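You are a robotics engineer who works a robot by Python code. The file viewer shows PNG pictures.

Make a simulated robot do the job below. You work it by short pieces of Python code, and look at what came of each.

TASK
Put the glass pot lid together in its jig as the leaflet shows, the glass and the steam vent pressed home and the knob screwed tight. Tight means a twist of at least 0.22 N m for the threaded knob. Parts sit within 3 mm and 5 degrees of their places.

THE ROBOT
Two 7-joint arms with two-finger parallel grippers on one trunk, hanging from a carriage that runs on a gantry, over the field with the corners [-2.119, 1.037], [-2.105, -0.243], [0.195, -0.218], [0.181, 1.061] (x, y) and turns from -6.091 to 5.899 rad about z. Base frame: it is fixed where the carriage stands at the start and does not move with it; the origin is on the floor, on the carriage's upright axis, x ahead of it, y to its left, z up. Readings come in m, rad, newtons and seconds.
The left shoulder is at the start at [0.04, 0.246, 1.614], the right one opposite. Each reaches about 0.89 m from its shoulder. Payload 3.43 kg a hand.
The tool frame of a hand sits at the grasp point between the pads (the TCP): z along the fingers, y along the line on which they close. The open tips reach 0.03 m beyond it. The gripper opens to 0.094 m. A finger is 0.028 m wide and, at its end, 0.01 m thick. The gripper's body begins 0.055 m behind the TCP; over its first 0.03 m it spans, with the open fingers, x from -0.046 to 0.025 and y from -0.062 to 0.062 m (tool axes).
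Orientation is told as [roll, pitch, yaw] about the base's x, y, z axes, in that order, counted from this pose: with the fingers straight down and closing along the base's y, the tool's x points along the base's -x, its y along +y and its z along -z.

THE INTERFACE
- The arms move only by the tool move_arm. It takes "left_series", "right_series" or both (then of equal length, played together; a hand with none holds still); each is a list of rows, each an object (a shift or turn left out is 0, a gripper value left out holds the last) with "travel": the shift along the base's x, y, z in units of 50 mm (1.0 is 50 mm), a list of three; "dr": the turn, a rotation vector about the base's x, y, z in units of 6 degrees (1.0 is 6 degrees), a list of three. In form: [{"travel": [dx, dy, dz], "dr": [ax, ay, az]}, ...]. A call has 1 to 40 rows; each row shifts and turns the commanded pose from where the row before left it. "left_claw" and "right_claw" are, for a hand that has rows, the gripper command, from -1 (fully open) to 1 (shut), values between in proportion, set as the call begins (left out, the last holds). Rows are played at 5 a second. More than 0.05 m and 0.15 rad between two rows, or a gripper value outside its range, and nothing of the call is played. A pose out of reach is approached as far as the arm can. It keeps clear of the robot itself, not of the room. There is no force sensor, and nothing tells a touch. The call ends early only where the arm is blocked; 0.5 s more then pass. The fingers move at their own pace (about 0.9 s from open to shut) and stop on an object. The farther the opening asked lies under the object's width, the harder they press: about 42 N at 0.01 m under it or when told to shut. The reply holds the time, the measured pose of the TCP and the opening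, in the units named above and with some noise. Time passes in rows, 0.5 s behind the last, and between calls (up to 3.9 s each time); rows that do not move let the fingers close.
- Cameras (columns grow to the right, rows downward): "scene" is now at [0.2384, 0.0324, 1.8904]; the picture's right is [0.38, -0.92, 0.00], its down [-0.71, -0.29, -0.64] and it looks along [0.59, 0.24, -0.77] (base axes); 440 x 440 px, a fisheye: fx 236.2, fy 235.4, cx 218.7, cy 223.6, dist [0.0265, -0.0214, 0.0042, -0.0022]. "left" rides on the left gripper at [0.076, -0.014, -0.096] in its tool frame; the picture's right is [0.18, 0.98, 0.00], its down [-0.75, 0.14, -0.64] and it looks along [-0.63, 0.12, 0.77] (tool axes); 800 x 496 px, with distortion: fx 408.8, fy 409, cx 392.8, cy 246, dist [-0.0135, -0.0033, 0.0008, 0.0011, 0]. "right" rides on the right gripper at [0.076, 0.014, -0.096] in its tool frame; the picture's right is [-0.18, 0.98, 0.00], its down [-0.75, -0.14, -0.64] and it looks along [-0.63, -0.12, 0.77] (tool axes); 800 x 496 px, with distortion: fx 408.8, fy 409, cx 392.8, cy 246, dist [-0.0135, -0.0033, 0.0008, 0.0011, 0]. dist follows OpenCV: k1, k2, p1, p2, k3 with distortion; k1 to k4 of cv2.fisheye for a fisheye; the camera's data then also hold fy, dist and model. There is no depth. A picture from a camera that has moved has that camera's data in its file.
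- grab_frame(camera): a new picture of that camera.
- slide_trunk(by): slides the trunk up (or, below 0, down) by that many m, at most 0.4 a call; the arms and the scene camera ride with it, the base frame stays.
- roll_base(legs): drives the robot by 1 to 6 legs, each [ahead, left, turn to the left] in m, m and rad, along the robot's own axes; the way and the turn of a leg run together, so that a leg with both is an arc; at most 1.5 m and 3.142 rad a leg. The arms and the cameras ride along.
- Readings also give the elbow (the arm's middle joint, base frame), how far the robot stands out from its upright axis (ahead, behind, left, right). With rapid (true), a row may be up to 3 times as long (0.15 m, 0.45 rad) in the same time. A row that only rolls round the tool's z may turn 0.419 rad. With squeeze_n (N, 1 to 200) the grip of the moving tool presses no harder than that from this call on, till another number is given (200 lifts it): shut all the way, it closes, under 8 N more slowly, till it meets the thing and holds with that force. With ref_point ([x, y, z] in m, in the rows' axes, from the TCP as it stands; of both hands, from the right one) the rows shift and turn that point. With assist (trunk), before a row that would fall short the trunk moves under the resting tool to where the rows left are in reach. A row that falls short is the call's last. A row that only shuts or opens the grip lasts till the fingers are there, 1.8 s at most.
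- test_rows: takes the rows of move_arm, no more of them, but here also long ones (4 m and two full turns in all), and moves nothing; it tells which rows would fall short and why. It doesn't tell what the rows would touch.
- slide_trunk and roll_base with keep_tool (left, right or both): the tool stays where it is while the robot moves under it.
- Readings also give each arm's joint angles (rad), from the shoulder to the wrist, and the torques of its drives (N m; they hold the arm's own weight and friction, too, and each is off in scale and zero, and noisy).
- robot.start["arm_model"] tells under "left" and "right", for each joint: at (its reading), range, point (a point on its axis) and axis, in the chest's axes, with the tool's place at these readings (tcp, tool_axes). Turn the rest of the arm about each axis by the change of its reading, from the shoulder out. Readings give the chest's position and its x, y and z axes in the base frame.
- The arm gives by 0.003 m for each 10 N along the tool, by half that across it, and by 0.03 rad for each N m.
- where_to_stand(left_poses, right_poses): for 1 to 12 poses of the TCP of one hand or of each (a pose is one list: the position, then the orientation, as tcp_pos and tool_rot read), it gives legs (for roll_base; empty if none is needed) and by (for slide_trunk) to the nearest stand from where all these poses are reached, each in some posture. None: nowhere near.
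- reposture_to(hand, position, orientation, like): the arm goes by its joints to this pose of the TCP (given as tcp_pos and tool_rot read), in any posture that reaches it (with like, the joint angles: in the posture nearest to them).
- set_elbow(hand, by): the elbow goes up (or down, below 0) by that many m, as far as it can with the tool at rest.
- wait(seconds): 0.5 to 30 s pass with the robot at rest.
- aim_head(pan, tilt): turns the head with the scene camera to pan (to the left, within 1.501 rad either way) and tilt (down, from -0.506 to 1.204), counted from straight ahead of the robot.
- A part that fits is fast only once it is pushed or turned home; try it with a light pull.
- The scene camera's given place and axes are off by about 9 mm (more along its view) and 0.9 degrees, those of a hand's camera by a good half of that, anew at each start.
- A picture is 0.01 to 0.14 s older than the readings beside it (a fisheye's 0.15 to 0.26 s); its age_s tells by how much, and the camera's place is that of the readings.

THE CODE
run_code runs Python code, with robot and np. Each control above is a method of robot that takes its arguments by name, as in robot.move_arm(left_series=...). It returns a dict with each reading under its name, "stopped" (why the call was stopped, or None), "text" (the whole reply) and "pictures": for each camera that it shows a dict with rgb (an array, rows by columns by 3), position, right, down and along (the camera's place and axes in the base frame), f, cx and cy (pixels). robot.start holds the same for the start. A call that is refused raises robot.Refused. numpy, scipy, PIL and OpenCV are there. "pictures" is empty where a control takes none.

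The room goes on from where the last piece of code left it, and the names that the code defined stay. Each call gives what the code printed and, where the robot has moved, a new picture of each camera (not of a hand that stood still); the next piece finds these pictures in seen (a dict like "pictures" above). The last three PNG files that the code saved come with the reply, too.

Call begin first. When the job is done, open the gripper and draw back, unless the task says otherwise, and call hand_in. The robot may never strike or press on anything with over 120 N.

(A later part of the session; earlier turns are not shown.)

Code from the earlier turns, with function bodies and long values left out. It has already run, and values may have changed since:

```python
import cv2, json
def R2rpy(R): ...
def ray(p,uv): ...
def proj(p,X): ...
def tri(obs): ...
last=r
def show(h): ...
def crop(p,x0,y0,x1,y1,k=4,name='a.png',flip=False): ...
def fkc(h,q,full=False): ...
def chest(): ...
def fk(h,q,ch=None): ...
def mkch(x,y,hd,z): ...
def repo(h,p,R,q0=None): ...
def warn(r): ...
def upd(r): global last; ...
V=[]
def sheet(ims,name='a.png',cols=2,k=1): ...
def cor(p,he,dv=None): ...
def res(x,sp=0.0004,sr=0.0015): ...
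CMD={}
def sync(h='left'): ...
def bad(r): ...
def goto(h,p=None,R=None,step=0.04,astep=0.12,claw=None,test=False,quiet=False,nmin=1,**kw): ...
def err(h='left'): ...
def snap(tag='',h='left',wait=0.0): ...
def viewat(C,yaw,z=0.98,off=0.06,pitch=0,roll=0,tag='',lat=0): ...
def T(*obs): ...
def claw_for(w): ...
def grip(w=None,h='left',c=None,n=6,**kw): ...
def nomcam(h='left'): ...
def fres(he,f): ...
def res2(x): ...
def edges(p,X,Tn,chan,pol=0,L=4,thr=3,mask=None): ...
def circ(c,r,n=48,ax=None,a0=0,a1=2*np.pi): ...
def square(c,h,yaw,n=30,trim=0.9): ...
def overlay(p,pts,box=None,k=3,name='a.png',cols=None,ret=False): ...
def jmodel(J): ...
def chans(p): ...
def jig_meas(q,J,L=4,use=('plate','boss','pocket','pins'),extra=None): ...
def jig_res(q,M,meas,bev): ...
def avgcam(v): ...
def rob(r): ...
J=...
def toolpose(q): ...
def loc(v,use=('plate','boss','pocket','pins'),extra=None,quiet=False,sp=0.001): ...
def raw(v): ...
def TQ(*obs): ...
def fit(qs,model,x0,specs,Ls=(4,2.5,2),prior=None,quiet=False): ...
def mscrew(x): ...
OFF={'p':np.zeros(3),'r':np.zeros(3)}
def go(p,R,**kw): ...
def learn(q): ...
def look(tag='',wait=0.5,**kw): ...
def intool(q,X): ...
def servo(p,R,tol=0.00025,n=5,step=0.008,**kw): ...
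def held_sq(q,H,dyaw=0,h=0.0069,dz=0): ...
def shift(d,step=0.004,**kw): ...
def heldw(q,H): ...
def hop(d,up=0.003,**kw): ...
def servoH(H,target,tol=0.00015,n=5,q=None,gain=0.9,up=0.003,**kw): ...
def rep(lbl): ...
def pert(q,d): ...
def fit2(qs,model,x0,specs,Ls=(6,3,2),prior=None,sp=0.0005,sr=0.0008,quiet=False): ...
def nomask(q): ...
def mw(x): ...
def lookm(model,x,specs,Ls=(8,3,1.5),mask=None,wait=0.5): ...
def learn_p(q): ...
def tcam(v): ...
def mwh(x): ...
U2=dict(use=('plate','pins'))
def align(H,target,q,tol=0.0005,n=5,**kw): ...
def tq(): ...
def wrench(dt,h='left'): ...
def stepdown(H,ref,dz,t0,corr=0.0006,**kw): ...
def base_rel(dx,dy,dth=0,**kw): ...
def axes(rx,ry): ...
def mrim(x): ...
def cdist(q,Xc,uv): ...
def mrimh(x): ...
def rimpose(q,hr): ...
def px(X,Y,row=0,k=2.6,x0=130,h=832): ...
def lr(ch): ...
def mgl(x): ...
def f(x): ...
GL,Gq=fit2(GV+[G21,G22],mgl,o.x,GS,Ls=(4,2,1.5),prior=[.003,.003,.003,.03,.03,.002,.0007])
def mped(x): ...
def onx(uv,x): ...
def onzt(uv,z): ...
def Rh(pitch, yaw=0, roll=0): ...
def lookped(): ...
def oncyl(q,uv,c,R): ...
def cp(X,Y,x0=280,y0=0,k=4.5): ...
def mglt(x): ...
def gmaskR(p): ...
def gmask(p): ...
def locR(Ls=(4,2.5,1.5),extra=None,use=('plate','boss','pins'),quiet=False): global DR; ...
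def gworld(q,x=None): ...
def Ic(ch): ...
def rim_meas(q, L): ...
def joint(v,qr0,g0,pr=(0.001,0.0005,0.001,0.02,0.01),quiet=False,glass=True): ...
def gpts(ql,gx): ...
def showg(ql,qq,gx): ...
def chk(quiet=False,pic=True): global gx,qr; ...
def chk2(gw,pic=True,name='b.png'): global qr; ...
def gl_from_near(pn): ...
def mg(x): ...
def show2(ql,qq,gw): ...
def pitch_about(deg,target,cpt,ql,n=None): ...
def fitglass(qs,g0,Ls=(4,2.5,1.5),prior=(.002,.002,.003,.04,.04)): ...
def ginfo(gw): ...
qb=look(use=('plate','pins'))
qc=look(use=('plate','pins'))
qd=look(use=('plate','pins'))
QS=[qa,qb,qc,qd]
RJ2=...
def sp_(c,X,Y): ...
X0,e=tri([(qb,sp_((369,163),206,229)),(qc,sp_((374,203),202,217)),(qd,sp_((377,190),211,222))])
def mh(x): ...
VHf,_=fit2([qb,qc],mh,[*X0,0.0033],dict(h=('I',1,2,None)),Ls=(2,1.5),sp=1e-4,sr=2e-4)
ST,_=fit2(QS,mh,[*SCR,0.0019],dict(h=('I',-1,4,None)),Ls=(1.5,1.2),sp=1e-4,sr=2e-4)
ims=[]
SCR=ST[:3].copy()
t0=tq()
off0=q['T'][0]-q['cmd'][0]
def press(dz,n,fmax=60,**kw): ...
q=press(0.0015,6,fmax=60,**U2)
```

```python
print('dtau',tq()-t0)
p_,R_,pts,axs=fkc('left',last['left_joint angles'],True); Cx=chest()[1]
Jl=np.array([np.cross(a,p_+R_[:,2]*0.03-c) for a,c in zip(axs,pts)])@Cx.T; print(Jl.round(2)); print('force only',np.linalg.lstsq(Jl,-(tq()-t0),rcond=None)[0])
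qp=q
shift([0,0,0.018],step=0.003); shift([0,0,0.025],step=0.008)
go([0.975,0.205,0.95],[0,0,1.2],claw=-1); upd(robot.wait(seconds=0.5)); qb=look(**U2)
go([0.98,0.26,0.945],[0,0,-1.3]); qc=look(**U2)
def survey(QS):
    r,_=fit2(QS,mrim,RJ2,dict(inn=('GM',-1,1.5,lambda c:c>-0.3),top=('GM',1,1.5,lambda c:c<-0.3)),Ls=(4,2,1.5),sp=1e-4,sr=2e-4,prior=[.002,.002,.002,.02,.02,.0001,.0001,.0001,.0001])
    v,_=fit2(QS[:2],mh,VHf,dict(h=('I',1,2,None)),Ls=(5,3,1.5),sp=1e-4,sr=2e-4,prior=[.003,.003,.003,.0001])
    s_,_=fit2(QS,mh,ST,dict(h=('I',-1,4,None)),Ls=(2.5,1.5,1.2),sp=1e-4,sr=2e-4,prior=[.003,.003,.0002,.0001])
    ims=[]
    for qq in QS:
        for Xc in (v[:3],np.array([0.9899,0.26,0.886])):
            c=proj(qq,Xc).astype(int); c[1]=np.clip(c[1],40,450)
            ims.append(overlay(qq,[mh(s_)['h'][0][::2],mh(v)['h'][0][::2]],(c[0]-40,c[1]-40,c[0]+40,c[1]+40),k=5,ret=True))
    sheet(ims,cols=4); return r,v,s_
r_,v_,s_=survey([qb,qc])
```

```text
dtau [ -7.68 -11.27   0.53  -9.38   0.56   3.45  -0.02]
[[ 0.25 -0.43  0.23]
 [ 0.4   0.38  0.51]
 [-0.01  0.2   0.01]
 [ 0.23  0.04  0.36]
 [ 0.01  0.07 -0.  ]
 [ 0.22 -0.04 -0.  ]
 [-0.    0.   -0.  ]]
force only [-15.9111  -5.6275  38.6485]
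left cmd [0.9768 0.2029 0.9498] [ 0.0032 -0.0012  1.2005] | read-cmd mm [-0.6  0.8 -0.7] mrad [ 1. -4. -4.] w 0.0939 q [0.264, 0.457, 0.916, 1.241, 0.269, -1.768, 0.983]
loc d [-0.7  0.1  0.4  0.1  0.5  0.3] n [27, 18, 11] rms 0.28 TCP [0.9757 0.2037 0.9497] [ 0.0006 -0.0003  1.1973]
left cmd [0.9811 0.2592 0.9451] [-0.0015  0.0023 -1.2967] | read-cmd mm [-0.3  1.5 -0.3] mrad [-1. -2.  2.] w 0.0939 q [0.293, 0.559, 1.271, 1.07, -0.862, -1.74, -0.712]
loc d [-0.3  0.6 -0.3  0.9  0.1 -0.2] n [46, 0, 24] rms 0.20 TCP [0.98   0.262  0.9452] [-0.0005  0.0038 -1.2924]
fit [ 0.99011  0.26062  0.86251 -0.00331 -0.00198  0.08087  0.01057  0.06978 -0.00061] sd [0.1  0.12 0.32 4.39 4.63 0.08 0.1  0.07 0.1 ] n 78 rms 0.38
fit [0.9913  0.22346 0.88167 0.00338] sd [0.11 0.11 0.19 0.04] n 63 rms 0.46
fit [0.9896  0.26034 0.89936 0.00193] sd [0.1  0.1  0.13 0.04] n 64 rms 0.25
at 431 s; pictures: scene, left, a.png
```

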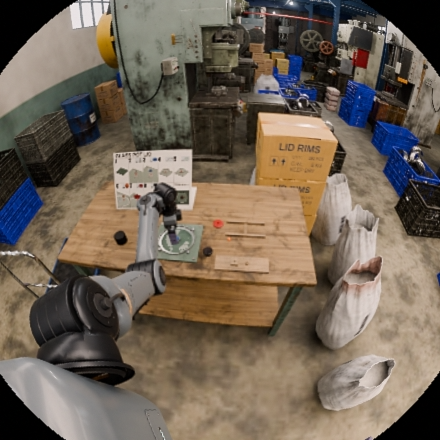

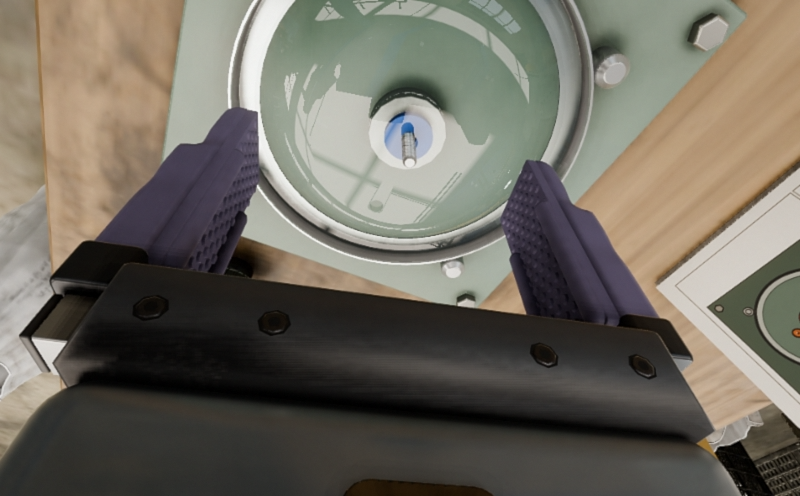

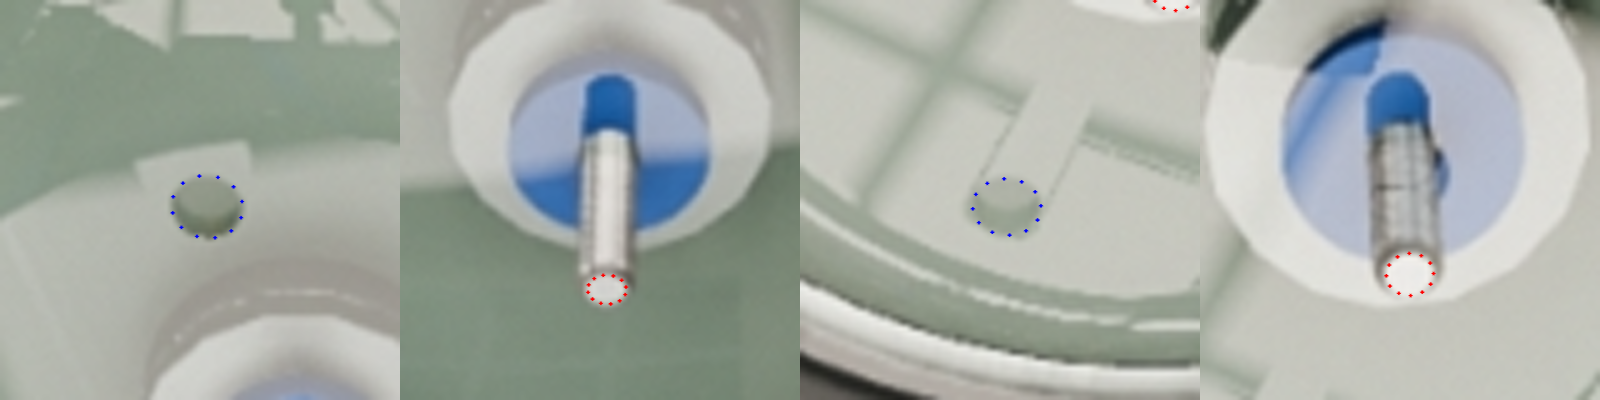

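```python
Vp=[v for v in V if v['tag']=='p']
for v in Vp[::1]:
    qq=loc(v,quiet=True,**U2)
    r,_=fit2([qq],mrim,RJ2,dict(inn=('GM',-1,1.5,lambda c:c>-0.3),top=('GM',1,1.5,lambda c:c<-0.3)),Ls=(4,2,1.5),sp=1e-5,sr=2e-5,prior=[.002,.002,1e-5,1e-4,1e-4,1e-5,1e-5,1e-5,1e-5],quiet=True)
    print((qq['T'][0][:2]*1000).round(2),(r[:2]*1000).round(2))
crop(qc,220,0,420,280,k=6,name='a.png'); crop(qc,420,0,620,280,k=6,name='b.png')
```

```text
[988.46 259.78] [989.46 260.19]
[988.84 259.43] [989.25 260.19]
[988.91 259.44] [989.41 260.19]
[989.58 259.95] [989.93 260.46]
[989.6  259.94] [989.85 260.45]
[989.63 259.96] [989.74 260.43]
[990.25 260.18] [990.17 260.6 ]
[990.32 260.18] [990.32 260.56]
[990.36 260.18] [990.27 260.57]
[990.59 260.32] [990.49 260.64]
[990.61 260.42] [990.56 260.66]
[990.65 260.42] [990.56 260.69]
[990.67 260.41] [990.52 260.67]
[990.67 260.41] [990.57 260.71]
at 431 s; pictures: a.png, b.png
```

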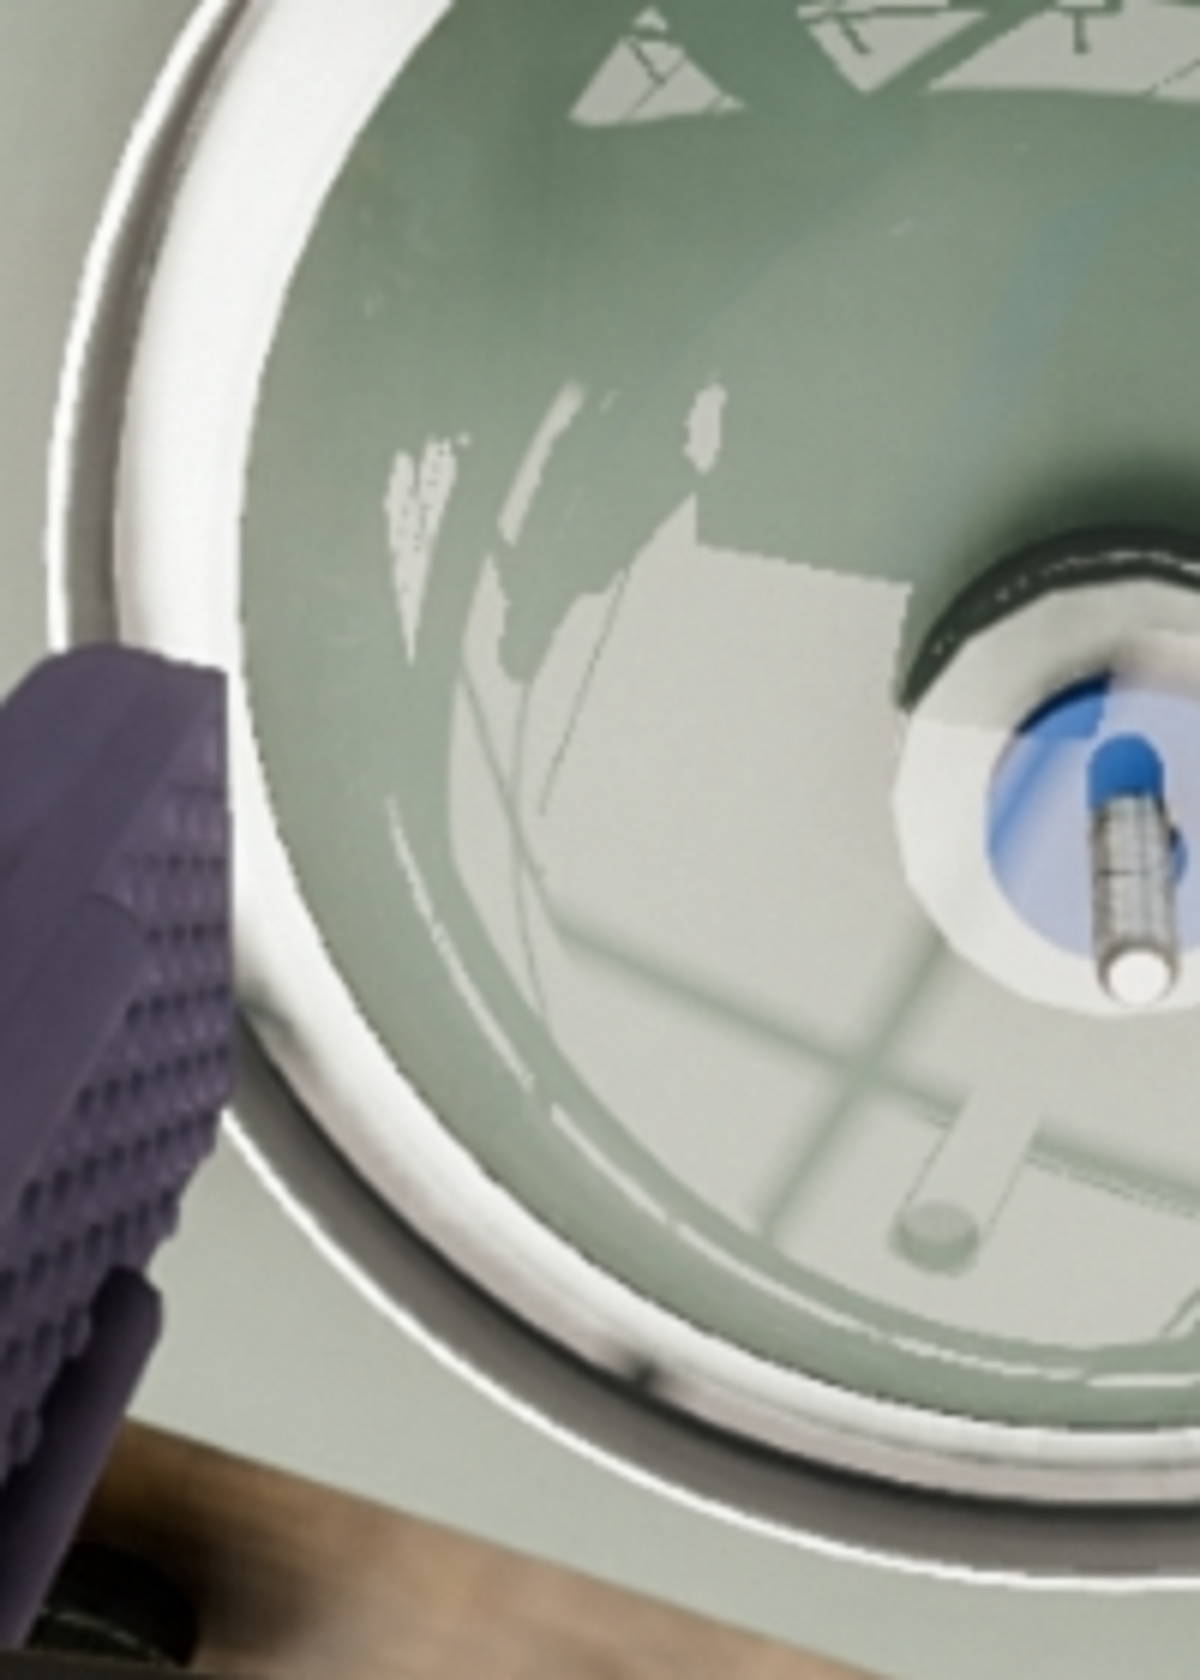

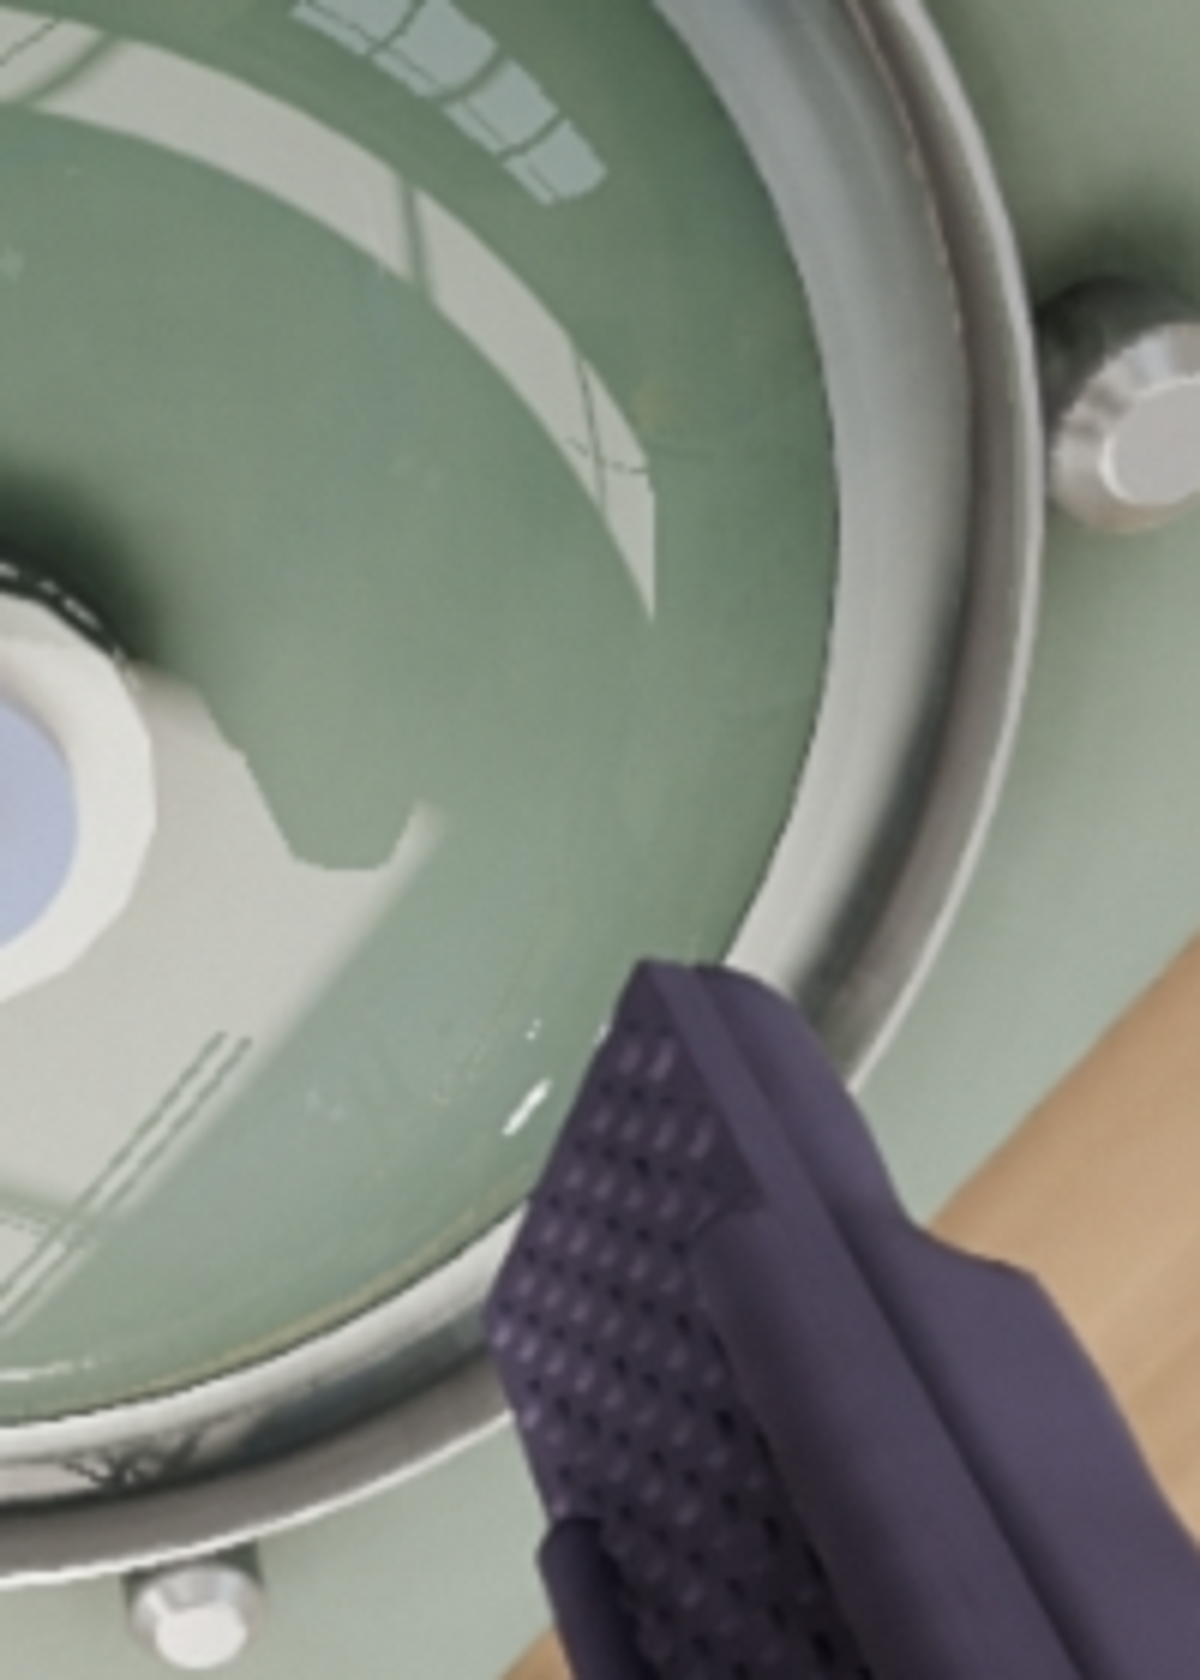

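```python
def oncylF(q,uv,c,R):
    d=ray(q,uv); o=q['position']; a=d[:2]@d[:2]; b=2*d[:2]@(o[:2]-c[:2]); cc=(o[:2]-c[:2])@(o[:2]-c[:2])-R*R
    return o+d*(-b+np.sqrt(b*b-4*a*cc))/(2*a)
# unwrap: radial profile seen on the cylinder r=77.8 mm (far side)
def unwrap(q,c,R,zs,angs):
    X=np.array([[c[0]+R*np.cos(a),c[1]+R*np.sin(a),z] for z in zs for a in angs]); u=proj(q,X).reshape(len(zs),len(angs),2)
    return cv2.remap(q['rgb'],u[...,0].astype(np.float32),u[...,1].astype(np.float32),cv2.INTER_CUBIC)
zs=np.arange(0.878,0.850,-0.0001); ims=[]
for qq,c,a0 in ((qc,r_,-1.3),(qb,r_,1.2),(QS[0],RJ2,0),(QS[3],RJ2,0.3)):
    im=unwrap(qq,c,0.0778,zs,a0+np.linspace(-1.1,1.1,1500)).copy()
    for z in (0.8623,0.8663,0.868,0.873): j=int(round((0.878-z)/0.0001)); im[j,::12]=(255,0,0); im[j,1::12]=(255,0,0)
    ims.append(im)
sheet(ims,cols=1)
# dome height on the stand, same pictures for both features
def mgv(x): return dict(h=circ(x[:3],0.00337,24),top=circ([x[3],x[4],x[5]],x[6],72))
gq=[Gq[1],Gq[2],Gq[5]]
x,_=fit2(gq,mgv,[0.9671,0.4927,0.8972,0.9668,0.5296,0.8843,0.0778],dict(h=('I',1,3,None),top=(lr,-1,2,lambda c:c<0.1)),Ls=(2,1.5),sp=4e-4,sr=5e-4)
print('vent top above flange top',x[2]-x[5])
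```

```text
fit [0.96748 0.49271 0.89701 0.96694 0.52966 0.88308 0.07759] sd [0.36 0.29 0.67 0.35 0.36 0.75 0.26] n 140 rms 0.49
vent top above flange top 0.013932623430743973
at 431 s; pictures: a.png
```

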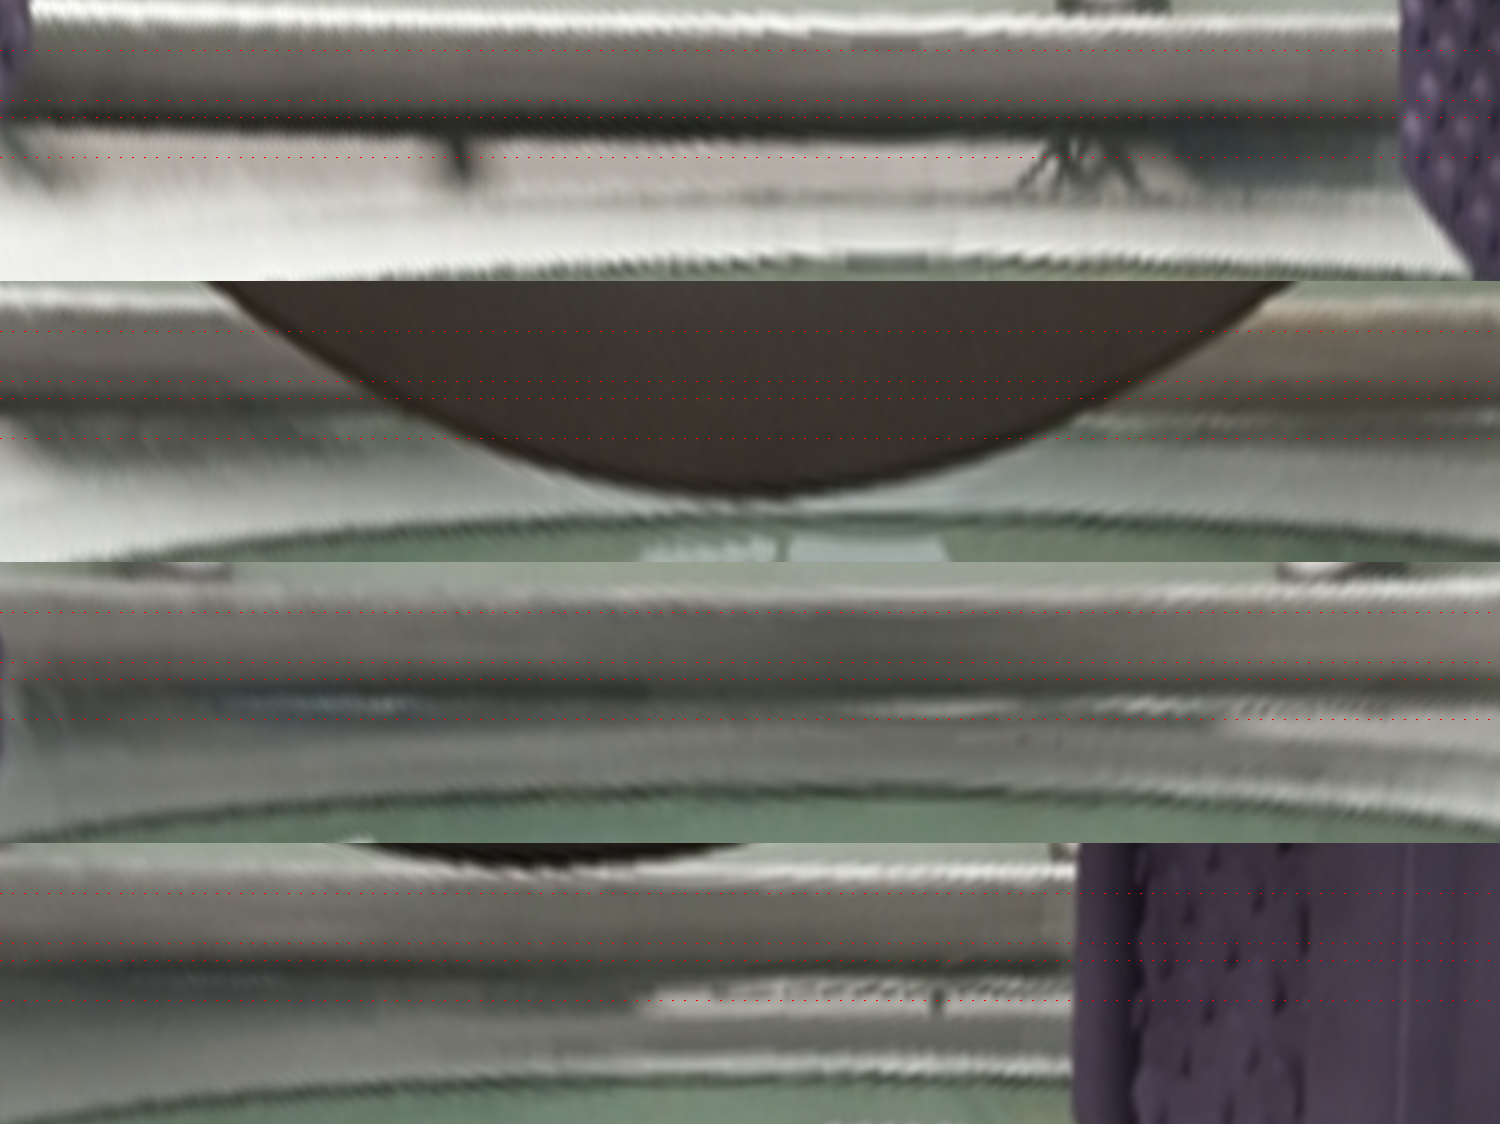

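```python
import inspect
print(U2, OFF)
show('left')
print(robot.start.keys())
```

```text
{'use': ('plate', 'pins')} {'p': array([ 0.0011, -0.0028, -0.0002]), 'r': array([-0.0017,  0.0005, -0.0043])}
left pos [0.9808, 0.2609, 0.9448] rot [0.0, 0.003, -1.293] w 0.0939 
   q [0.291, 0.557, 1.271, 1.072, -0.86, -1.74, -0.712] tq [8.01, 17.84, -0.3, 7.64, -0.08, -0.09, -0.08] elbow [0.6399, 0.2244, 1.1219]
dict_keys(['stopped', 'text', 'time', 'left_tcp_pos', 'left_tool_rot', 'left_grip_width', 'left_joint angles', 'left_joint torques', 'left_elbow', 'right_tcp_pos', 'right_tool_rot', 'right_grip_width', 'right_joint angles', 'right_joint torques', 'right_elbow', 'trunk travel left (down, up)', 'robot x, y, heading', 'stands out', 'chest position', 'chest axes', 'head pan, tilt', 'pictures', 'arm_model'])
at 431 s; pictures: none, as the robot has not moved
```

```python
from PIL import Image
v=snap('now',wait=0.5)
Image.fromarray(v['rgb']).resize((1600,992),Image.LANCZOS).save('a.png')
print([k for k in v.keys()])
import os; print(os.getcwd(), os.listdir('.')[:50])
```

```text
['position', 'right', 'down', 'along', 'f', 'cx', 'cy', 'fy', 'dist', 'model', 'age_s', 'rgb', 'tcp', 'cmd', 'tag', 'q', 'ch', 'w']
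/workdir/runs/start0 ['now.json', '.link', '.new', 'a.png', '.mark', 'c.png', '.shown', 'printed.txt', 'pics', 'b.png']
at 432 s; pictures: scene, a.png
```

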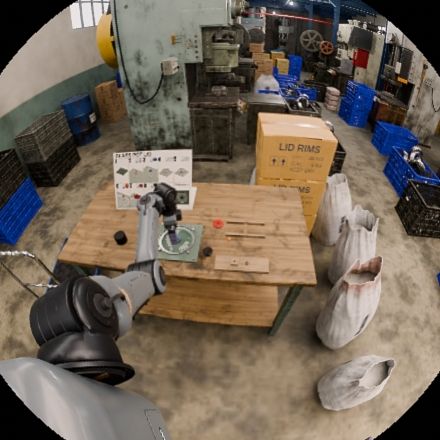

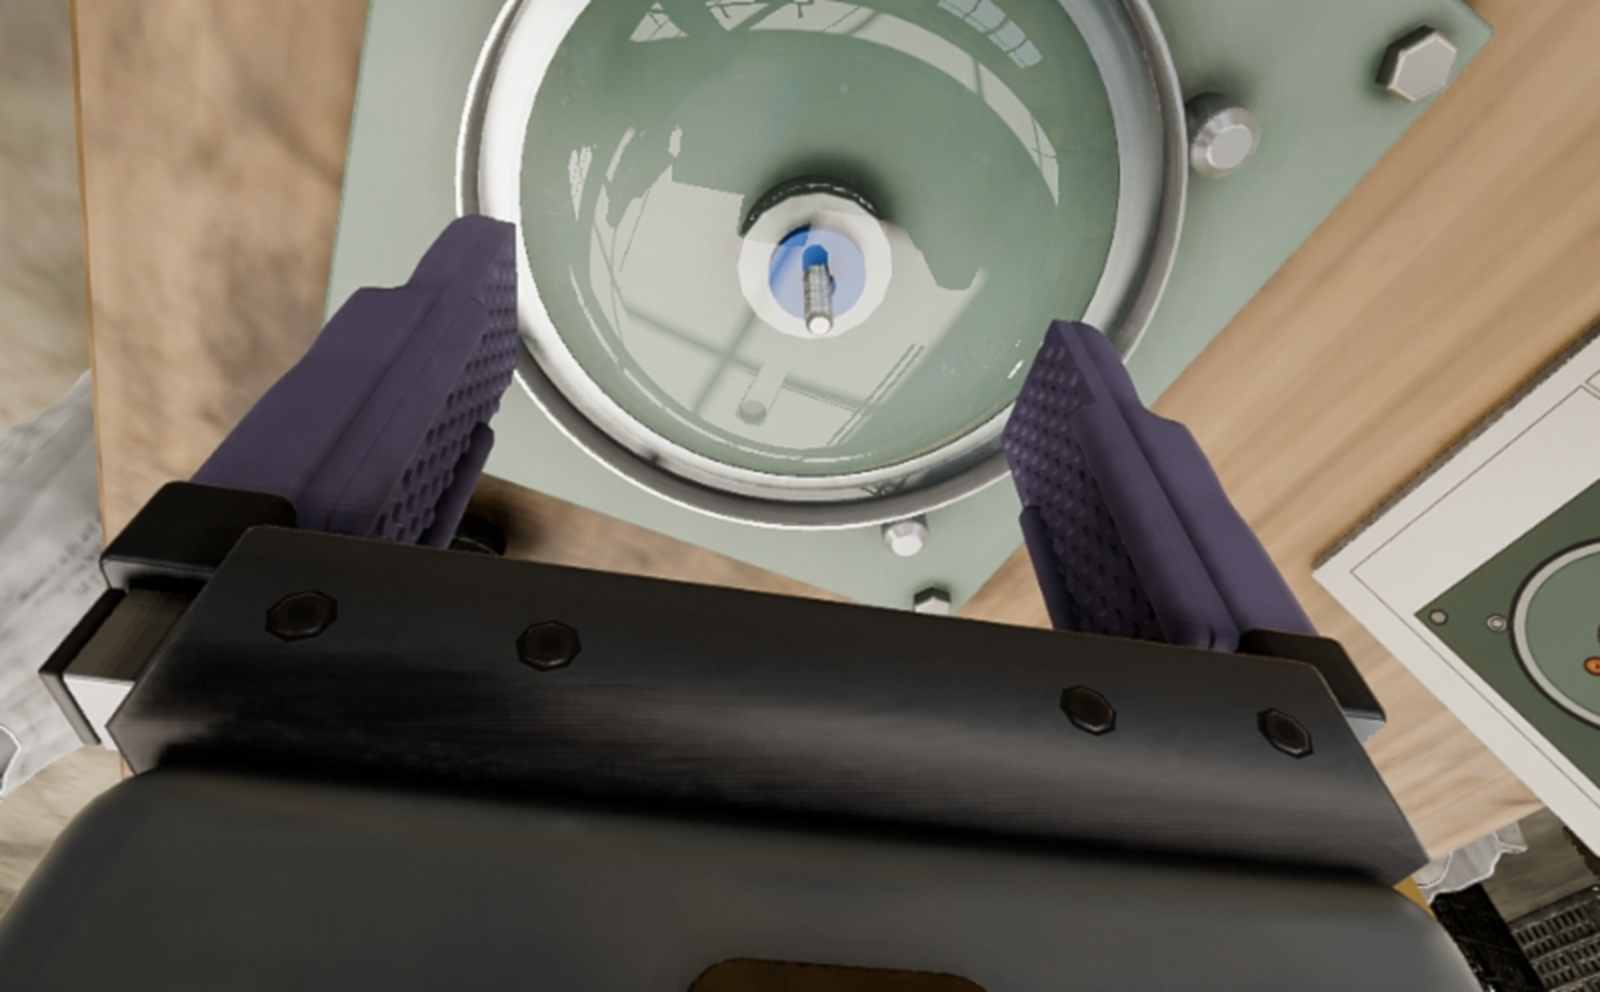

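```python
go([0.985,0.2603,0.945],[0,0,0]); grip(w=0.026)
q=look(**U2)
go([0.9898,0.2604,0.917],[0,0,0],step=0.01); q=look(**U2)
q=align(np.zeros(3),[0.9898,0.2604,0.9145],q,**U2)
show('left')
```

```text
left cmd [0.9861 0.2575 0.9448] [-0.0017  0.0005 -0.0043] | read-cmd mm [-0.1  0.9  0.5] mrad [ 1. -4.  4.] w 0.0939 q [0.258, 0.504, 1.145, 1.169, -0.239, -1.73, 0.077]
width 0.0259
loc d [-0.8  0.9  0.5  0.8  0.1  1.4] n [58, 0, 16] rms 0.23 TCP [0.9849 0.2592 0.9456] [-0.0009 -0.0039 -0.0047]
left cmd [0.991  0.2587 0.9163] [-0.0008  0.0044  0.0004] | read-cmd mm [-1.2  1.   0.9] mrad [-1. -7. -7.] w 0.0259 q [0.251, 0.52, 1.129, 1.072, -0.23, -1.642, 0.075]
loc d [-0.1  0.4 -0.3  0.2 -0.1  0.8] n [50, 0, 13] rms 0.18 TCP [0.9889 0.2604 0.9175] [-0.0022 -0.004  -0.0044]
 err mm [-0.91 -0.03  3.02] deg [-0.13 -0.23 -0.25] true-cmd [-2.13  1.7   1.25]
 err mm [1.4  0.27 0.03] deg [-0.2   0.25 -0.24] true-cmd [-0.73  1.98  1.28]
 err mm [ 0.13  0.16 -0.21] deg [-0.23  0.24 -0.25] true-cmd [-0.61  2.01  1.05]
left pos [0.9899, 0.2615, 0.9137] rot [-0.004, 0.003, -0.006] w 0.0259 
   q [0.255, 0.531, 1.126, 1.047, -0.227, -1.637, 0.075] tq [8.51, 18.02, 0.27, 8.08, -0.07, -0.08, -0.09] elbow [0.6291, 0.2256, 1.1168]
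at 441 s; pictures: scene, left
```

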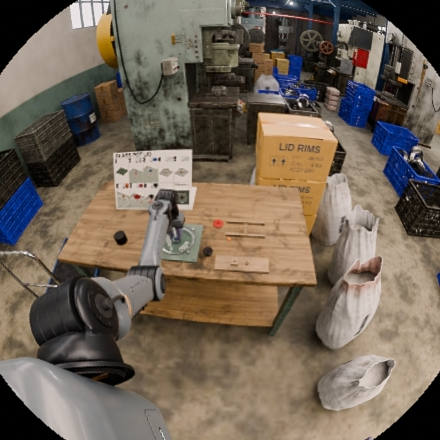

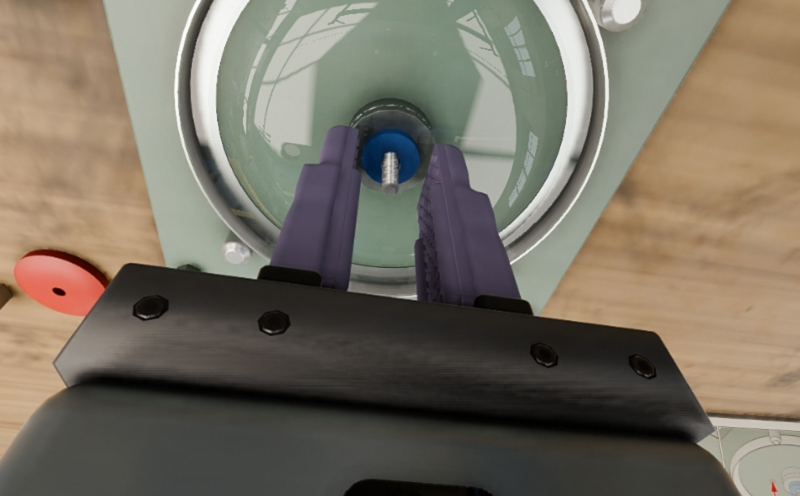

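```python
t0=tq(); off0=q['T'][0]-q['cmd'][0]; c0=CMD['left'][0].copy()
def press2(dz,n,fmax,ff=(-0.3,-0.08),**kw):
    global F
    for i in range(n):
        F=wrench(tq()-t0); d=np.array([0,0,-dz])
        if F[2]>3:
            d[:2]=np.array(ff)*dz+np.clip(np.sign(F[:2])*np.maximum(np.abs(F[:2])-2,0)*0.0002,-0.001,0.001)*np.sign(dz)**2
        shift(d); q=loc(snap('p',wait=0.5),quiet=True,**kw); F=wrench(tq()-t0); g=q['T'][0]-q['cmd'][0]-off0
        tip=q['T'][0]+q['T'][1]@np.array([0,0,0.03])
        print('tip',tip.round(4),'give mm',(g*1000).round(1),'F',F[:3].round(1),'rpy',np.degrees(R2rpy(q['T'][1])).round(1))
        if dz>0 and F[2]>fmax: break
    return q
q=press2(0.002,11,42,**U2)
```

```text
tip [0.9898 0.2593 0.8822] give mm [ 0.  -1.2 -0. ] F [0.7 0.  0.1] rpy [-0.1  0.2 -0.3]
tip [0.9899 0.2594 0.8821] give mm [ 0.1 -1.1  1.8] F [-1.7 -0.6  4.4] rpy [-0.1  0.2 -0.2]
tip [0.99   0.2595 0.8821] give mm [ 0.7 -0.8  3.8] F [-0.6 -2.1  6.3] rpy [-0.1  0.1 -0.2]
tip [0.99   0.2595 0.882 ] give mm [ 1.3 -0.7  5.7] F [-2.4 -1.6 11.9] rpy [-0.   0.1 -0.2]
tip [0.99   0.2595 0.882 ] give mm [ 2.  -0.6  7.7] F [-1.9 -1.6 15. ] rpy [-0.   0.  -0.2]
tip [0.99   0.2595 0.882 ] give mm [ 2.6 -0.4  9.7] F [-3.9 -1.6 17.6] rpy [-0.   0.  -0.2]
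tip [0.99   0.2595 0.882 ] give mm [ 3.6 -0.2 11.7] F [-3.9 -2.1 21. ] rpy [-0.1  0.  -0.2]
tip [0.9901 0.2595 0.882 ] give mm [ 4.6 -0.1 13.7] F [-4.5 -0.7 25.9] rpy [-0.   0.  -0.2]
tip [0.9901 0.2595 0.882 ] give mm [ 5.7  0.1 15.7] F [-4.5 -1.  29.4] rpy [-0.  -0.  -0.2]
tip [0.99   0.2596 0.882 ] give mm [ 6.7  0.4 17.7] F [-4.8 -3.2 33. ] rpy [-0.2 -0.  -0.2]
tip [0.99   0.2595 0.882 ] give mm [ 7.8  0.7 19.7] F [-2.2 -3.4 34.8] rpy [-0.1 -0.1 -0.2]
at 451 s; pictures: scene, right
```

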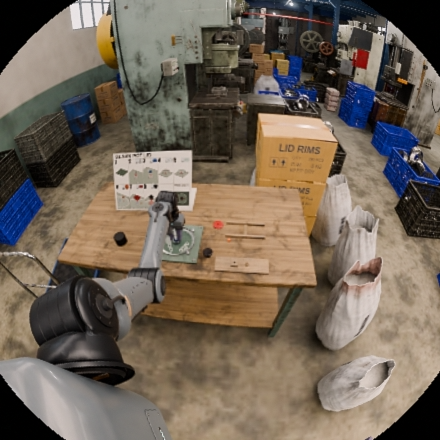

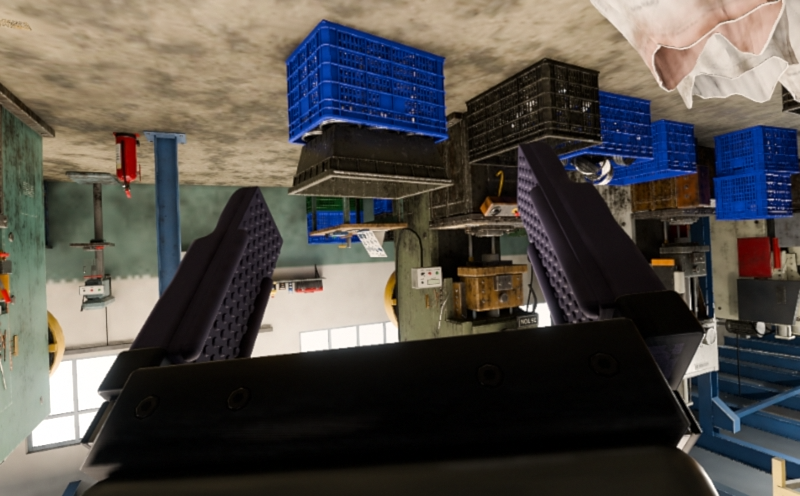

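```python
show('left')
print('cmd',CMD['left'][0],'read',last['left_tcp_pos'],'true',q['T'][0],'fk',fk('left',last['left_joint angles'])[0])
print('dt',(tq()-t0).round(2), wrench(tq()-t0).round(2))
p,R,pts,axs=fkc('left',last['left_joint angles'],True); Cx=chest()[1]
Jm=np.array([np.r_[np.cross(a,p-c),a] for a,c in zip(axs,pts)])
print((Jm[:,:3]@Cx.T).round(3)); print(chest()[0])
for v in V[-13:]: print((v['tcp'][0]-v['cmd'][0]).round(4), v['ch'][0].round(4), (fk('left',v['q'],v['ch'])[0]-v['tcp'][0]).round(4))
```

```text
left pos [0.9907, 0.2595, 0.9119] rot [0.0, -0.003, -0.004] w 0.0254 
   q [0.246, 0.515, 1.127, 1.063, -0.225, -1.63, 0.075] tq [-0.6, 2.67, 0.89, -3.5, 0.18, 0.61, -0.06] elbow [0.6275, 0.2249, 1.1104]
cmd [0.9827 0.2568 0.8912] read [0.9907, 0.2595, 0.9119] true [0.9899 0.2595 0.912 ] fk [0.9907 0.2602 0.9123]
dt [ -9.11 -15.35   0.62 -11.58   0.25   0.69   0.03] [-2.22 -3.42 34.75 -0.09  0.35 -0.03]
[[ 0.236 -0.405  0.233]
 [ 0.377  0.367  0.505]
 [-0.021  0.228  0.005]
 [ 0.196  0.034  0.361]
 [ 0.005  0.067 -0.   ]
 [ 0.189 -0.015  0.001]
 [ 0.     0.     0.   ]]
[0.191  0.1095 1.3794]
[0.0006 0.0017 0.0011] [0.1881 0.1091 1.3803] [-0.0018  0.0004  0.0004]
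[-0.0006  0.0029  0.0005] [0.1882 0.1092 1.3803] [ 0.0003 -0.0002  0.0016]
[0.0003 0.0008 0.001 ] [0.1882 0.1092 1.3803] [-0.0002  0.0007  0.0013]
[0.0004 0.0008 0.0028] [0.1882 0.1091 1.3804] [-0.0002  0.0005  0.0016]
[0.0009 0.0012 0.0048] [0.1885 0.1089 1.3804] [-0.0003 -0.0003  0.0012]
[0.0015 0.0013 0.0068] [0.1885 0.1083 1.3792] [-0.001  -0.0005 -0.0005]
[0.0021 0.0015 0.0088] [0.1888 0.1084 1.3792] [-0.0005 -0.0007 -0.    ]
[0.0027 0.0016 0.0108] [0.1888 0.1084 1.3792] [-0.0005 -0.0007 -0.    ]
[0.0037 0.0018 0.0128] [0.1878 0.1103 1.3793] [-0.0026  0.0013 -0.0005]
[0.0047 0.002  0.0148] [0.188  0.1105 1.3793] [-0.0018  0.0014  0.0005]
[0.0058 0.0021 0.0168] [0.1883 0.1105 1.3793] [-0.0018  0.0011  0.0004]
[0.0069 0.0023 0.0187] [0.1905 0.1095 1.3794] [-0.0003  0.0006  0.0001]
[0.008  0.0027 0.0207] [0.191  0.1095 1.3794] [-0.      0.0007  0.0004]
at 451 s; pictures: none, as the robot has not moved
```

```python
q=press2(0.002,7,57,ff=(-0.38,-0.15),**U2)
print('dt',(tq()-t0).round(2))
```

```text
tip [0.99   0.2595 0.882 ] give mm [ 8.6  1.3 21.7] F [-2.  -2.1 37.8] rpy [-0.1 -0.2 -0.2]
tip [0.9901 0.2594 0.882 ] give mm [ 9.5  1.6 23.7] F [-2.1 -2.3 41. ] rpy [-0.1 -0.2 -0.2]
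tip [0.9901 0.2595 0.882 ] give mm [10.2  1.9 25.7] F [-1.7 -2.6 44.4] rpy [-0.1 -0.2 -0.2]
tip [0.9901 0.2595 0.882 ] give mm [11.   2.3 27.7] F [-3.8 -3.3 49. ] rpy [-0.1 -0.2 -0.2]
tip [0.9901 0.2595 0.882 ] give mm [12.1  2.9 29.7] F [-4.4 -1.7 52.3] rpy [-0.1 -0.2 -0.2]
tip [0.9901 0.2595 0.882 ] give mm [13.4  3.2 31.7] F [-4.4 -0.2 55.2] rpy [-0.1 -0.2 -0.2]
tip [0.9901 0.2595 0.882 ] give mm [14.6  3.5 33.7] F [-3.1 -0.1 56.3] rpy [-0.1 -0.3 -0.2]
dt [-12.63 -27.09  -0.25 -18.88   0.11   1.25   0.08]
at 457 s; pictures: scene
```

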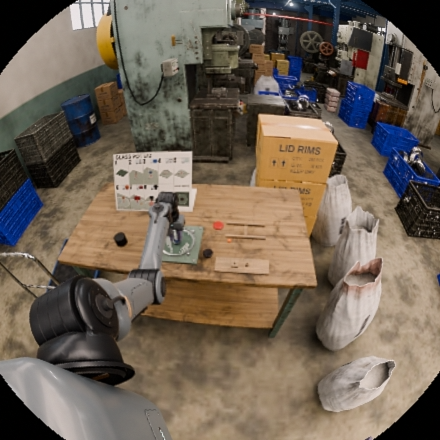

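```python
q=press2(0.002,6,70,ff=(-0.45,-0.15),**U2)
print('dt',(tq()-t0).round(2))
c1=CMD['left'][0].copy()
goto('left',c0+[0,0,-0.002],CMD['left'][1],step=0.004,quiet=True)
q=loc(snap('p',wait=0.5),**U2); print(wrench(tq()-t0)[:3].round(1))
shift([0,0,0.006]); q=look(**U2)
```

```text
STOPPED stopped in row 1 (left hand): the arm was blocked; the commanded pose is now the measured one
!! stopped in row 1 (left hand): the arm was blocked; the commanded pose is now the measured one
left pos [0.9858, 0.2582, 0.9121] rot [0.0, 0.002, -0.005] w 0.0255 
   q [0.244, 0.506, 1.127, 1.084, -0.225, -1.644, 0.073] tq [6.47, 15.26, 0.52, 5.82, -0.06, 0.52, -0.12] elbow [0.6278, 0.2242, 1.1055]
Traceback (most recent call last):
  File "code93", line 2, in <module>
    q=press2(0.002,6,70,ff=(-0.45,-0.15),**U2)
  File "code90", line 9, in press2
    shift(d); q=loc(snap('p',wait=0.5),quiet=True,**kw); F=wrench(tq()-t0); g=q['T'][0]-q['cmd'][0]-off0
    ~~~~~^^^
  File "code35", line 3, in shift
    return goto('left',CMD['left'][0]+np.array(d),CMD['left'][1],step=step,quiet=True,**kw)
  File "code21", line 18, in goto
    sync(h); show(h); raise RuntimeError('move fell short')
                      ^^^^^^^^^^^^^^^^^^^^^^^^^^^^^^^^^^^^^
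RuntimeError: move fell short
at 458 s; pictures: scene, right, left
```

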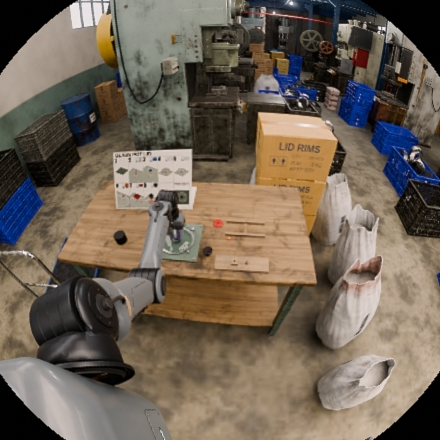

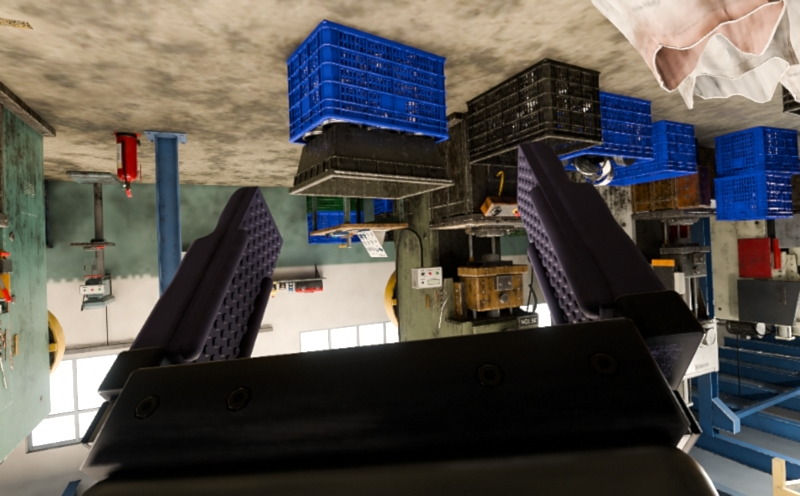

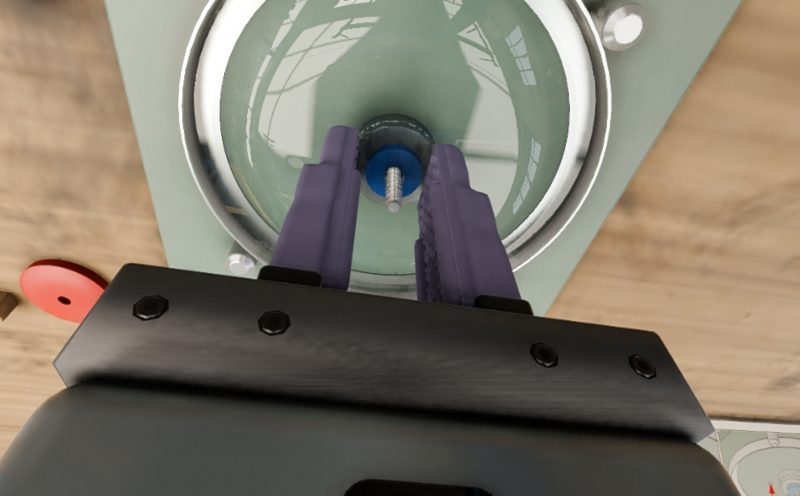

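```python
shift([0,0,0.004],step=0.002); shift([0,0,0.028],step=0.01); grip(c=-1)
OFF['p']=np.zeros(3); OFF['r']=np.zeros(3)
go([0.98,0.26,0.945],[0,0,-1.3]); qc=look(**U2)
go([0.975,0.205,0.95],[0,0,1.2]); qb=look(**U2)
print('before',r_[:3],v_[:3],s_[:3])
r_,v_,s_=survey([qb,qc])
```

```text
width 0.0939
left cmd [0.98  0.26  0.945] [ 0.   0.  -1.3] | read-cmd mm [-1.  -0.2 -5.1] mrad [-2.  4. -3.] w 0.0939 q [0.286, 0.546, 1.265, 1.077, -0.822, -1.733, -0.754]
loc d [-0.4  0.   0.4 -0.3  0.3  0.1] n [42, 0, 19] rms 0.19 TCP [0.9782 0.2607 0.9408] [-0.0048  0.0006 -1.3007]
left cmd [0.9768 0.2043 0.9542] [-0.0042 -0.0023  1.2007] | read-cmd mm [-2.2 -2.1 -4.7] mrad [ 4. -8.  3.] w 0.0939 q [0.258, 0.461, 0.878, 1.239, 0.393, -1.761, 0.899]
loc d [-0.1  0.3 -0.2  0.3  0.1  0.5] n [28, 19, 12] rms 0.28 TCP [0.975  0.2026 0.9486] [-0.0078 -0.0086  1.1987]
before [0.9901 0.2606 0.8625] [0.9913 0.2235 0.8817] [0.9896 0.2603 0.8994]
fit [ 0.98854  0.26029  0.86262 -0.00264 -0.00078  0.08087  0.01056  0.06979 -0.0006 ] sd [0.1  0.11 0.32 4.27 4.03 0.08 0.1  0.07 0.1 ] n 82 rms 0.39
fit [0.98984 0.22324 0.88162 0.00338] sd [0.11 0.11 0.18 0.04] n 64 rms 0.43
fit [0.98914 0.26032 0.89931 0.00192] sd [0.1  0.11 0.13 0.04] n 62 rms 0.28
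at 470 s; pictures: scene, left, a.png
```

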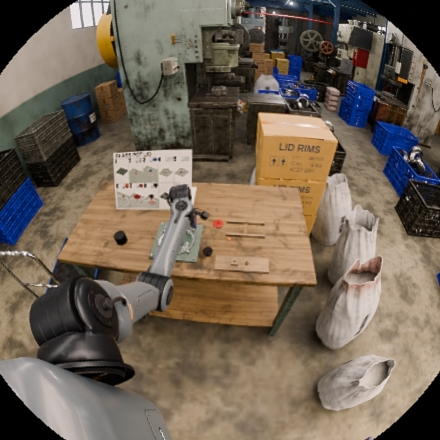

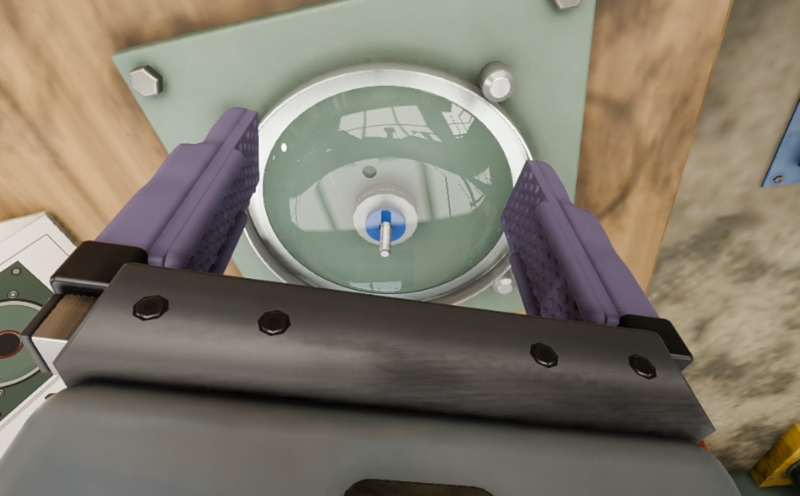

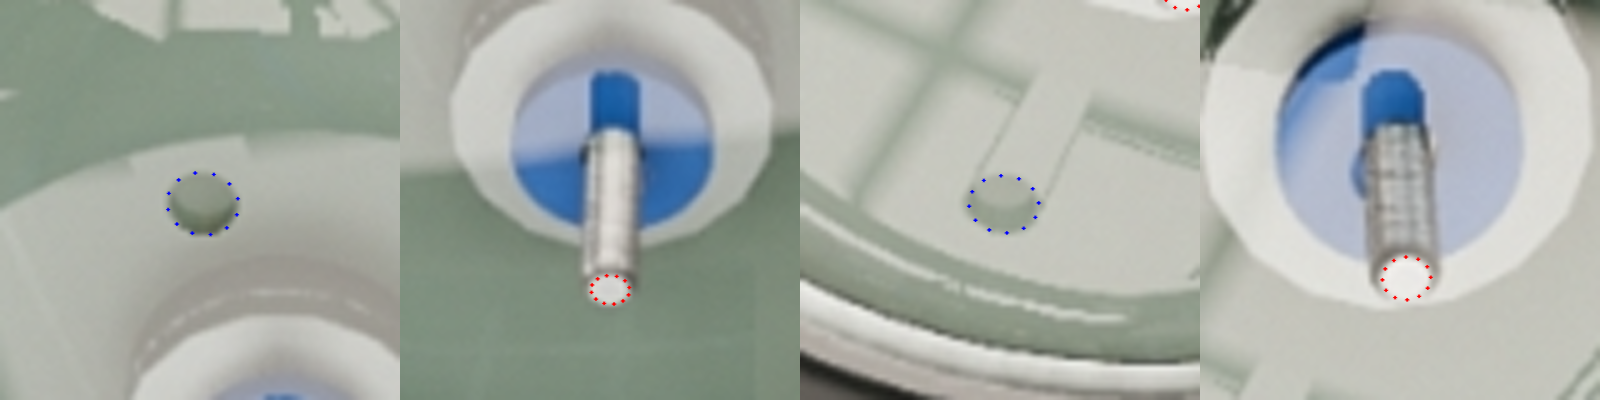

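```python
print(last['robot x, y, heading'],last['chest position'])
go([0.99,0.20,0.97],[0,-0.1,0.0])
base_rel(0,-0.13)
show('left')
v=snap('vent',wait=0.5)
```

```text
[0.1903, 0.111, -1.043] [0.1895, 0.1088, 1.3786]
left cmd [0.9918 0.2017 0.9756] [-0.0045 -0.0944  0.0025] | read-cmd mm [-2.6  0.7 -6.2] mrad [-3. -2. -3.] w 0.0939 q [0.284, 0.431, 1.031, 1.312, -0.145, -1.73, 0.094]
[0.1871, -0.0224, -1.039] [0.1872, -0.0188, 1.3796]
left pos [0.9877, 0.0727, 0.9704] rot [-0.009, -0.095, 0.003] w 0.0939 
   q [0.284, 0.431, 1.03, 1.312, -0.143, -1.73, 0.098] tq [9.96, 15.72, -0.07, 7.99, -0.05, 0.03, -0.03] elbow [0.6126, 0.0696, 1.1019]
at 475 s; pictures: scene, right, left
```

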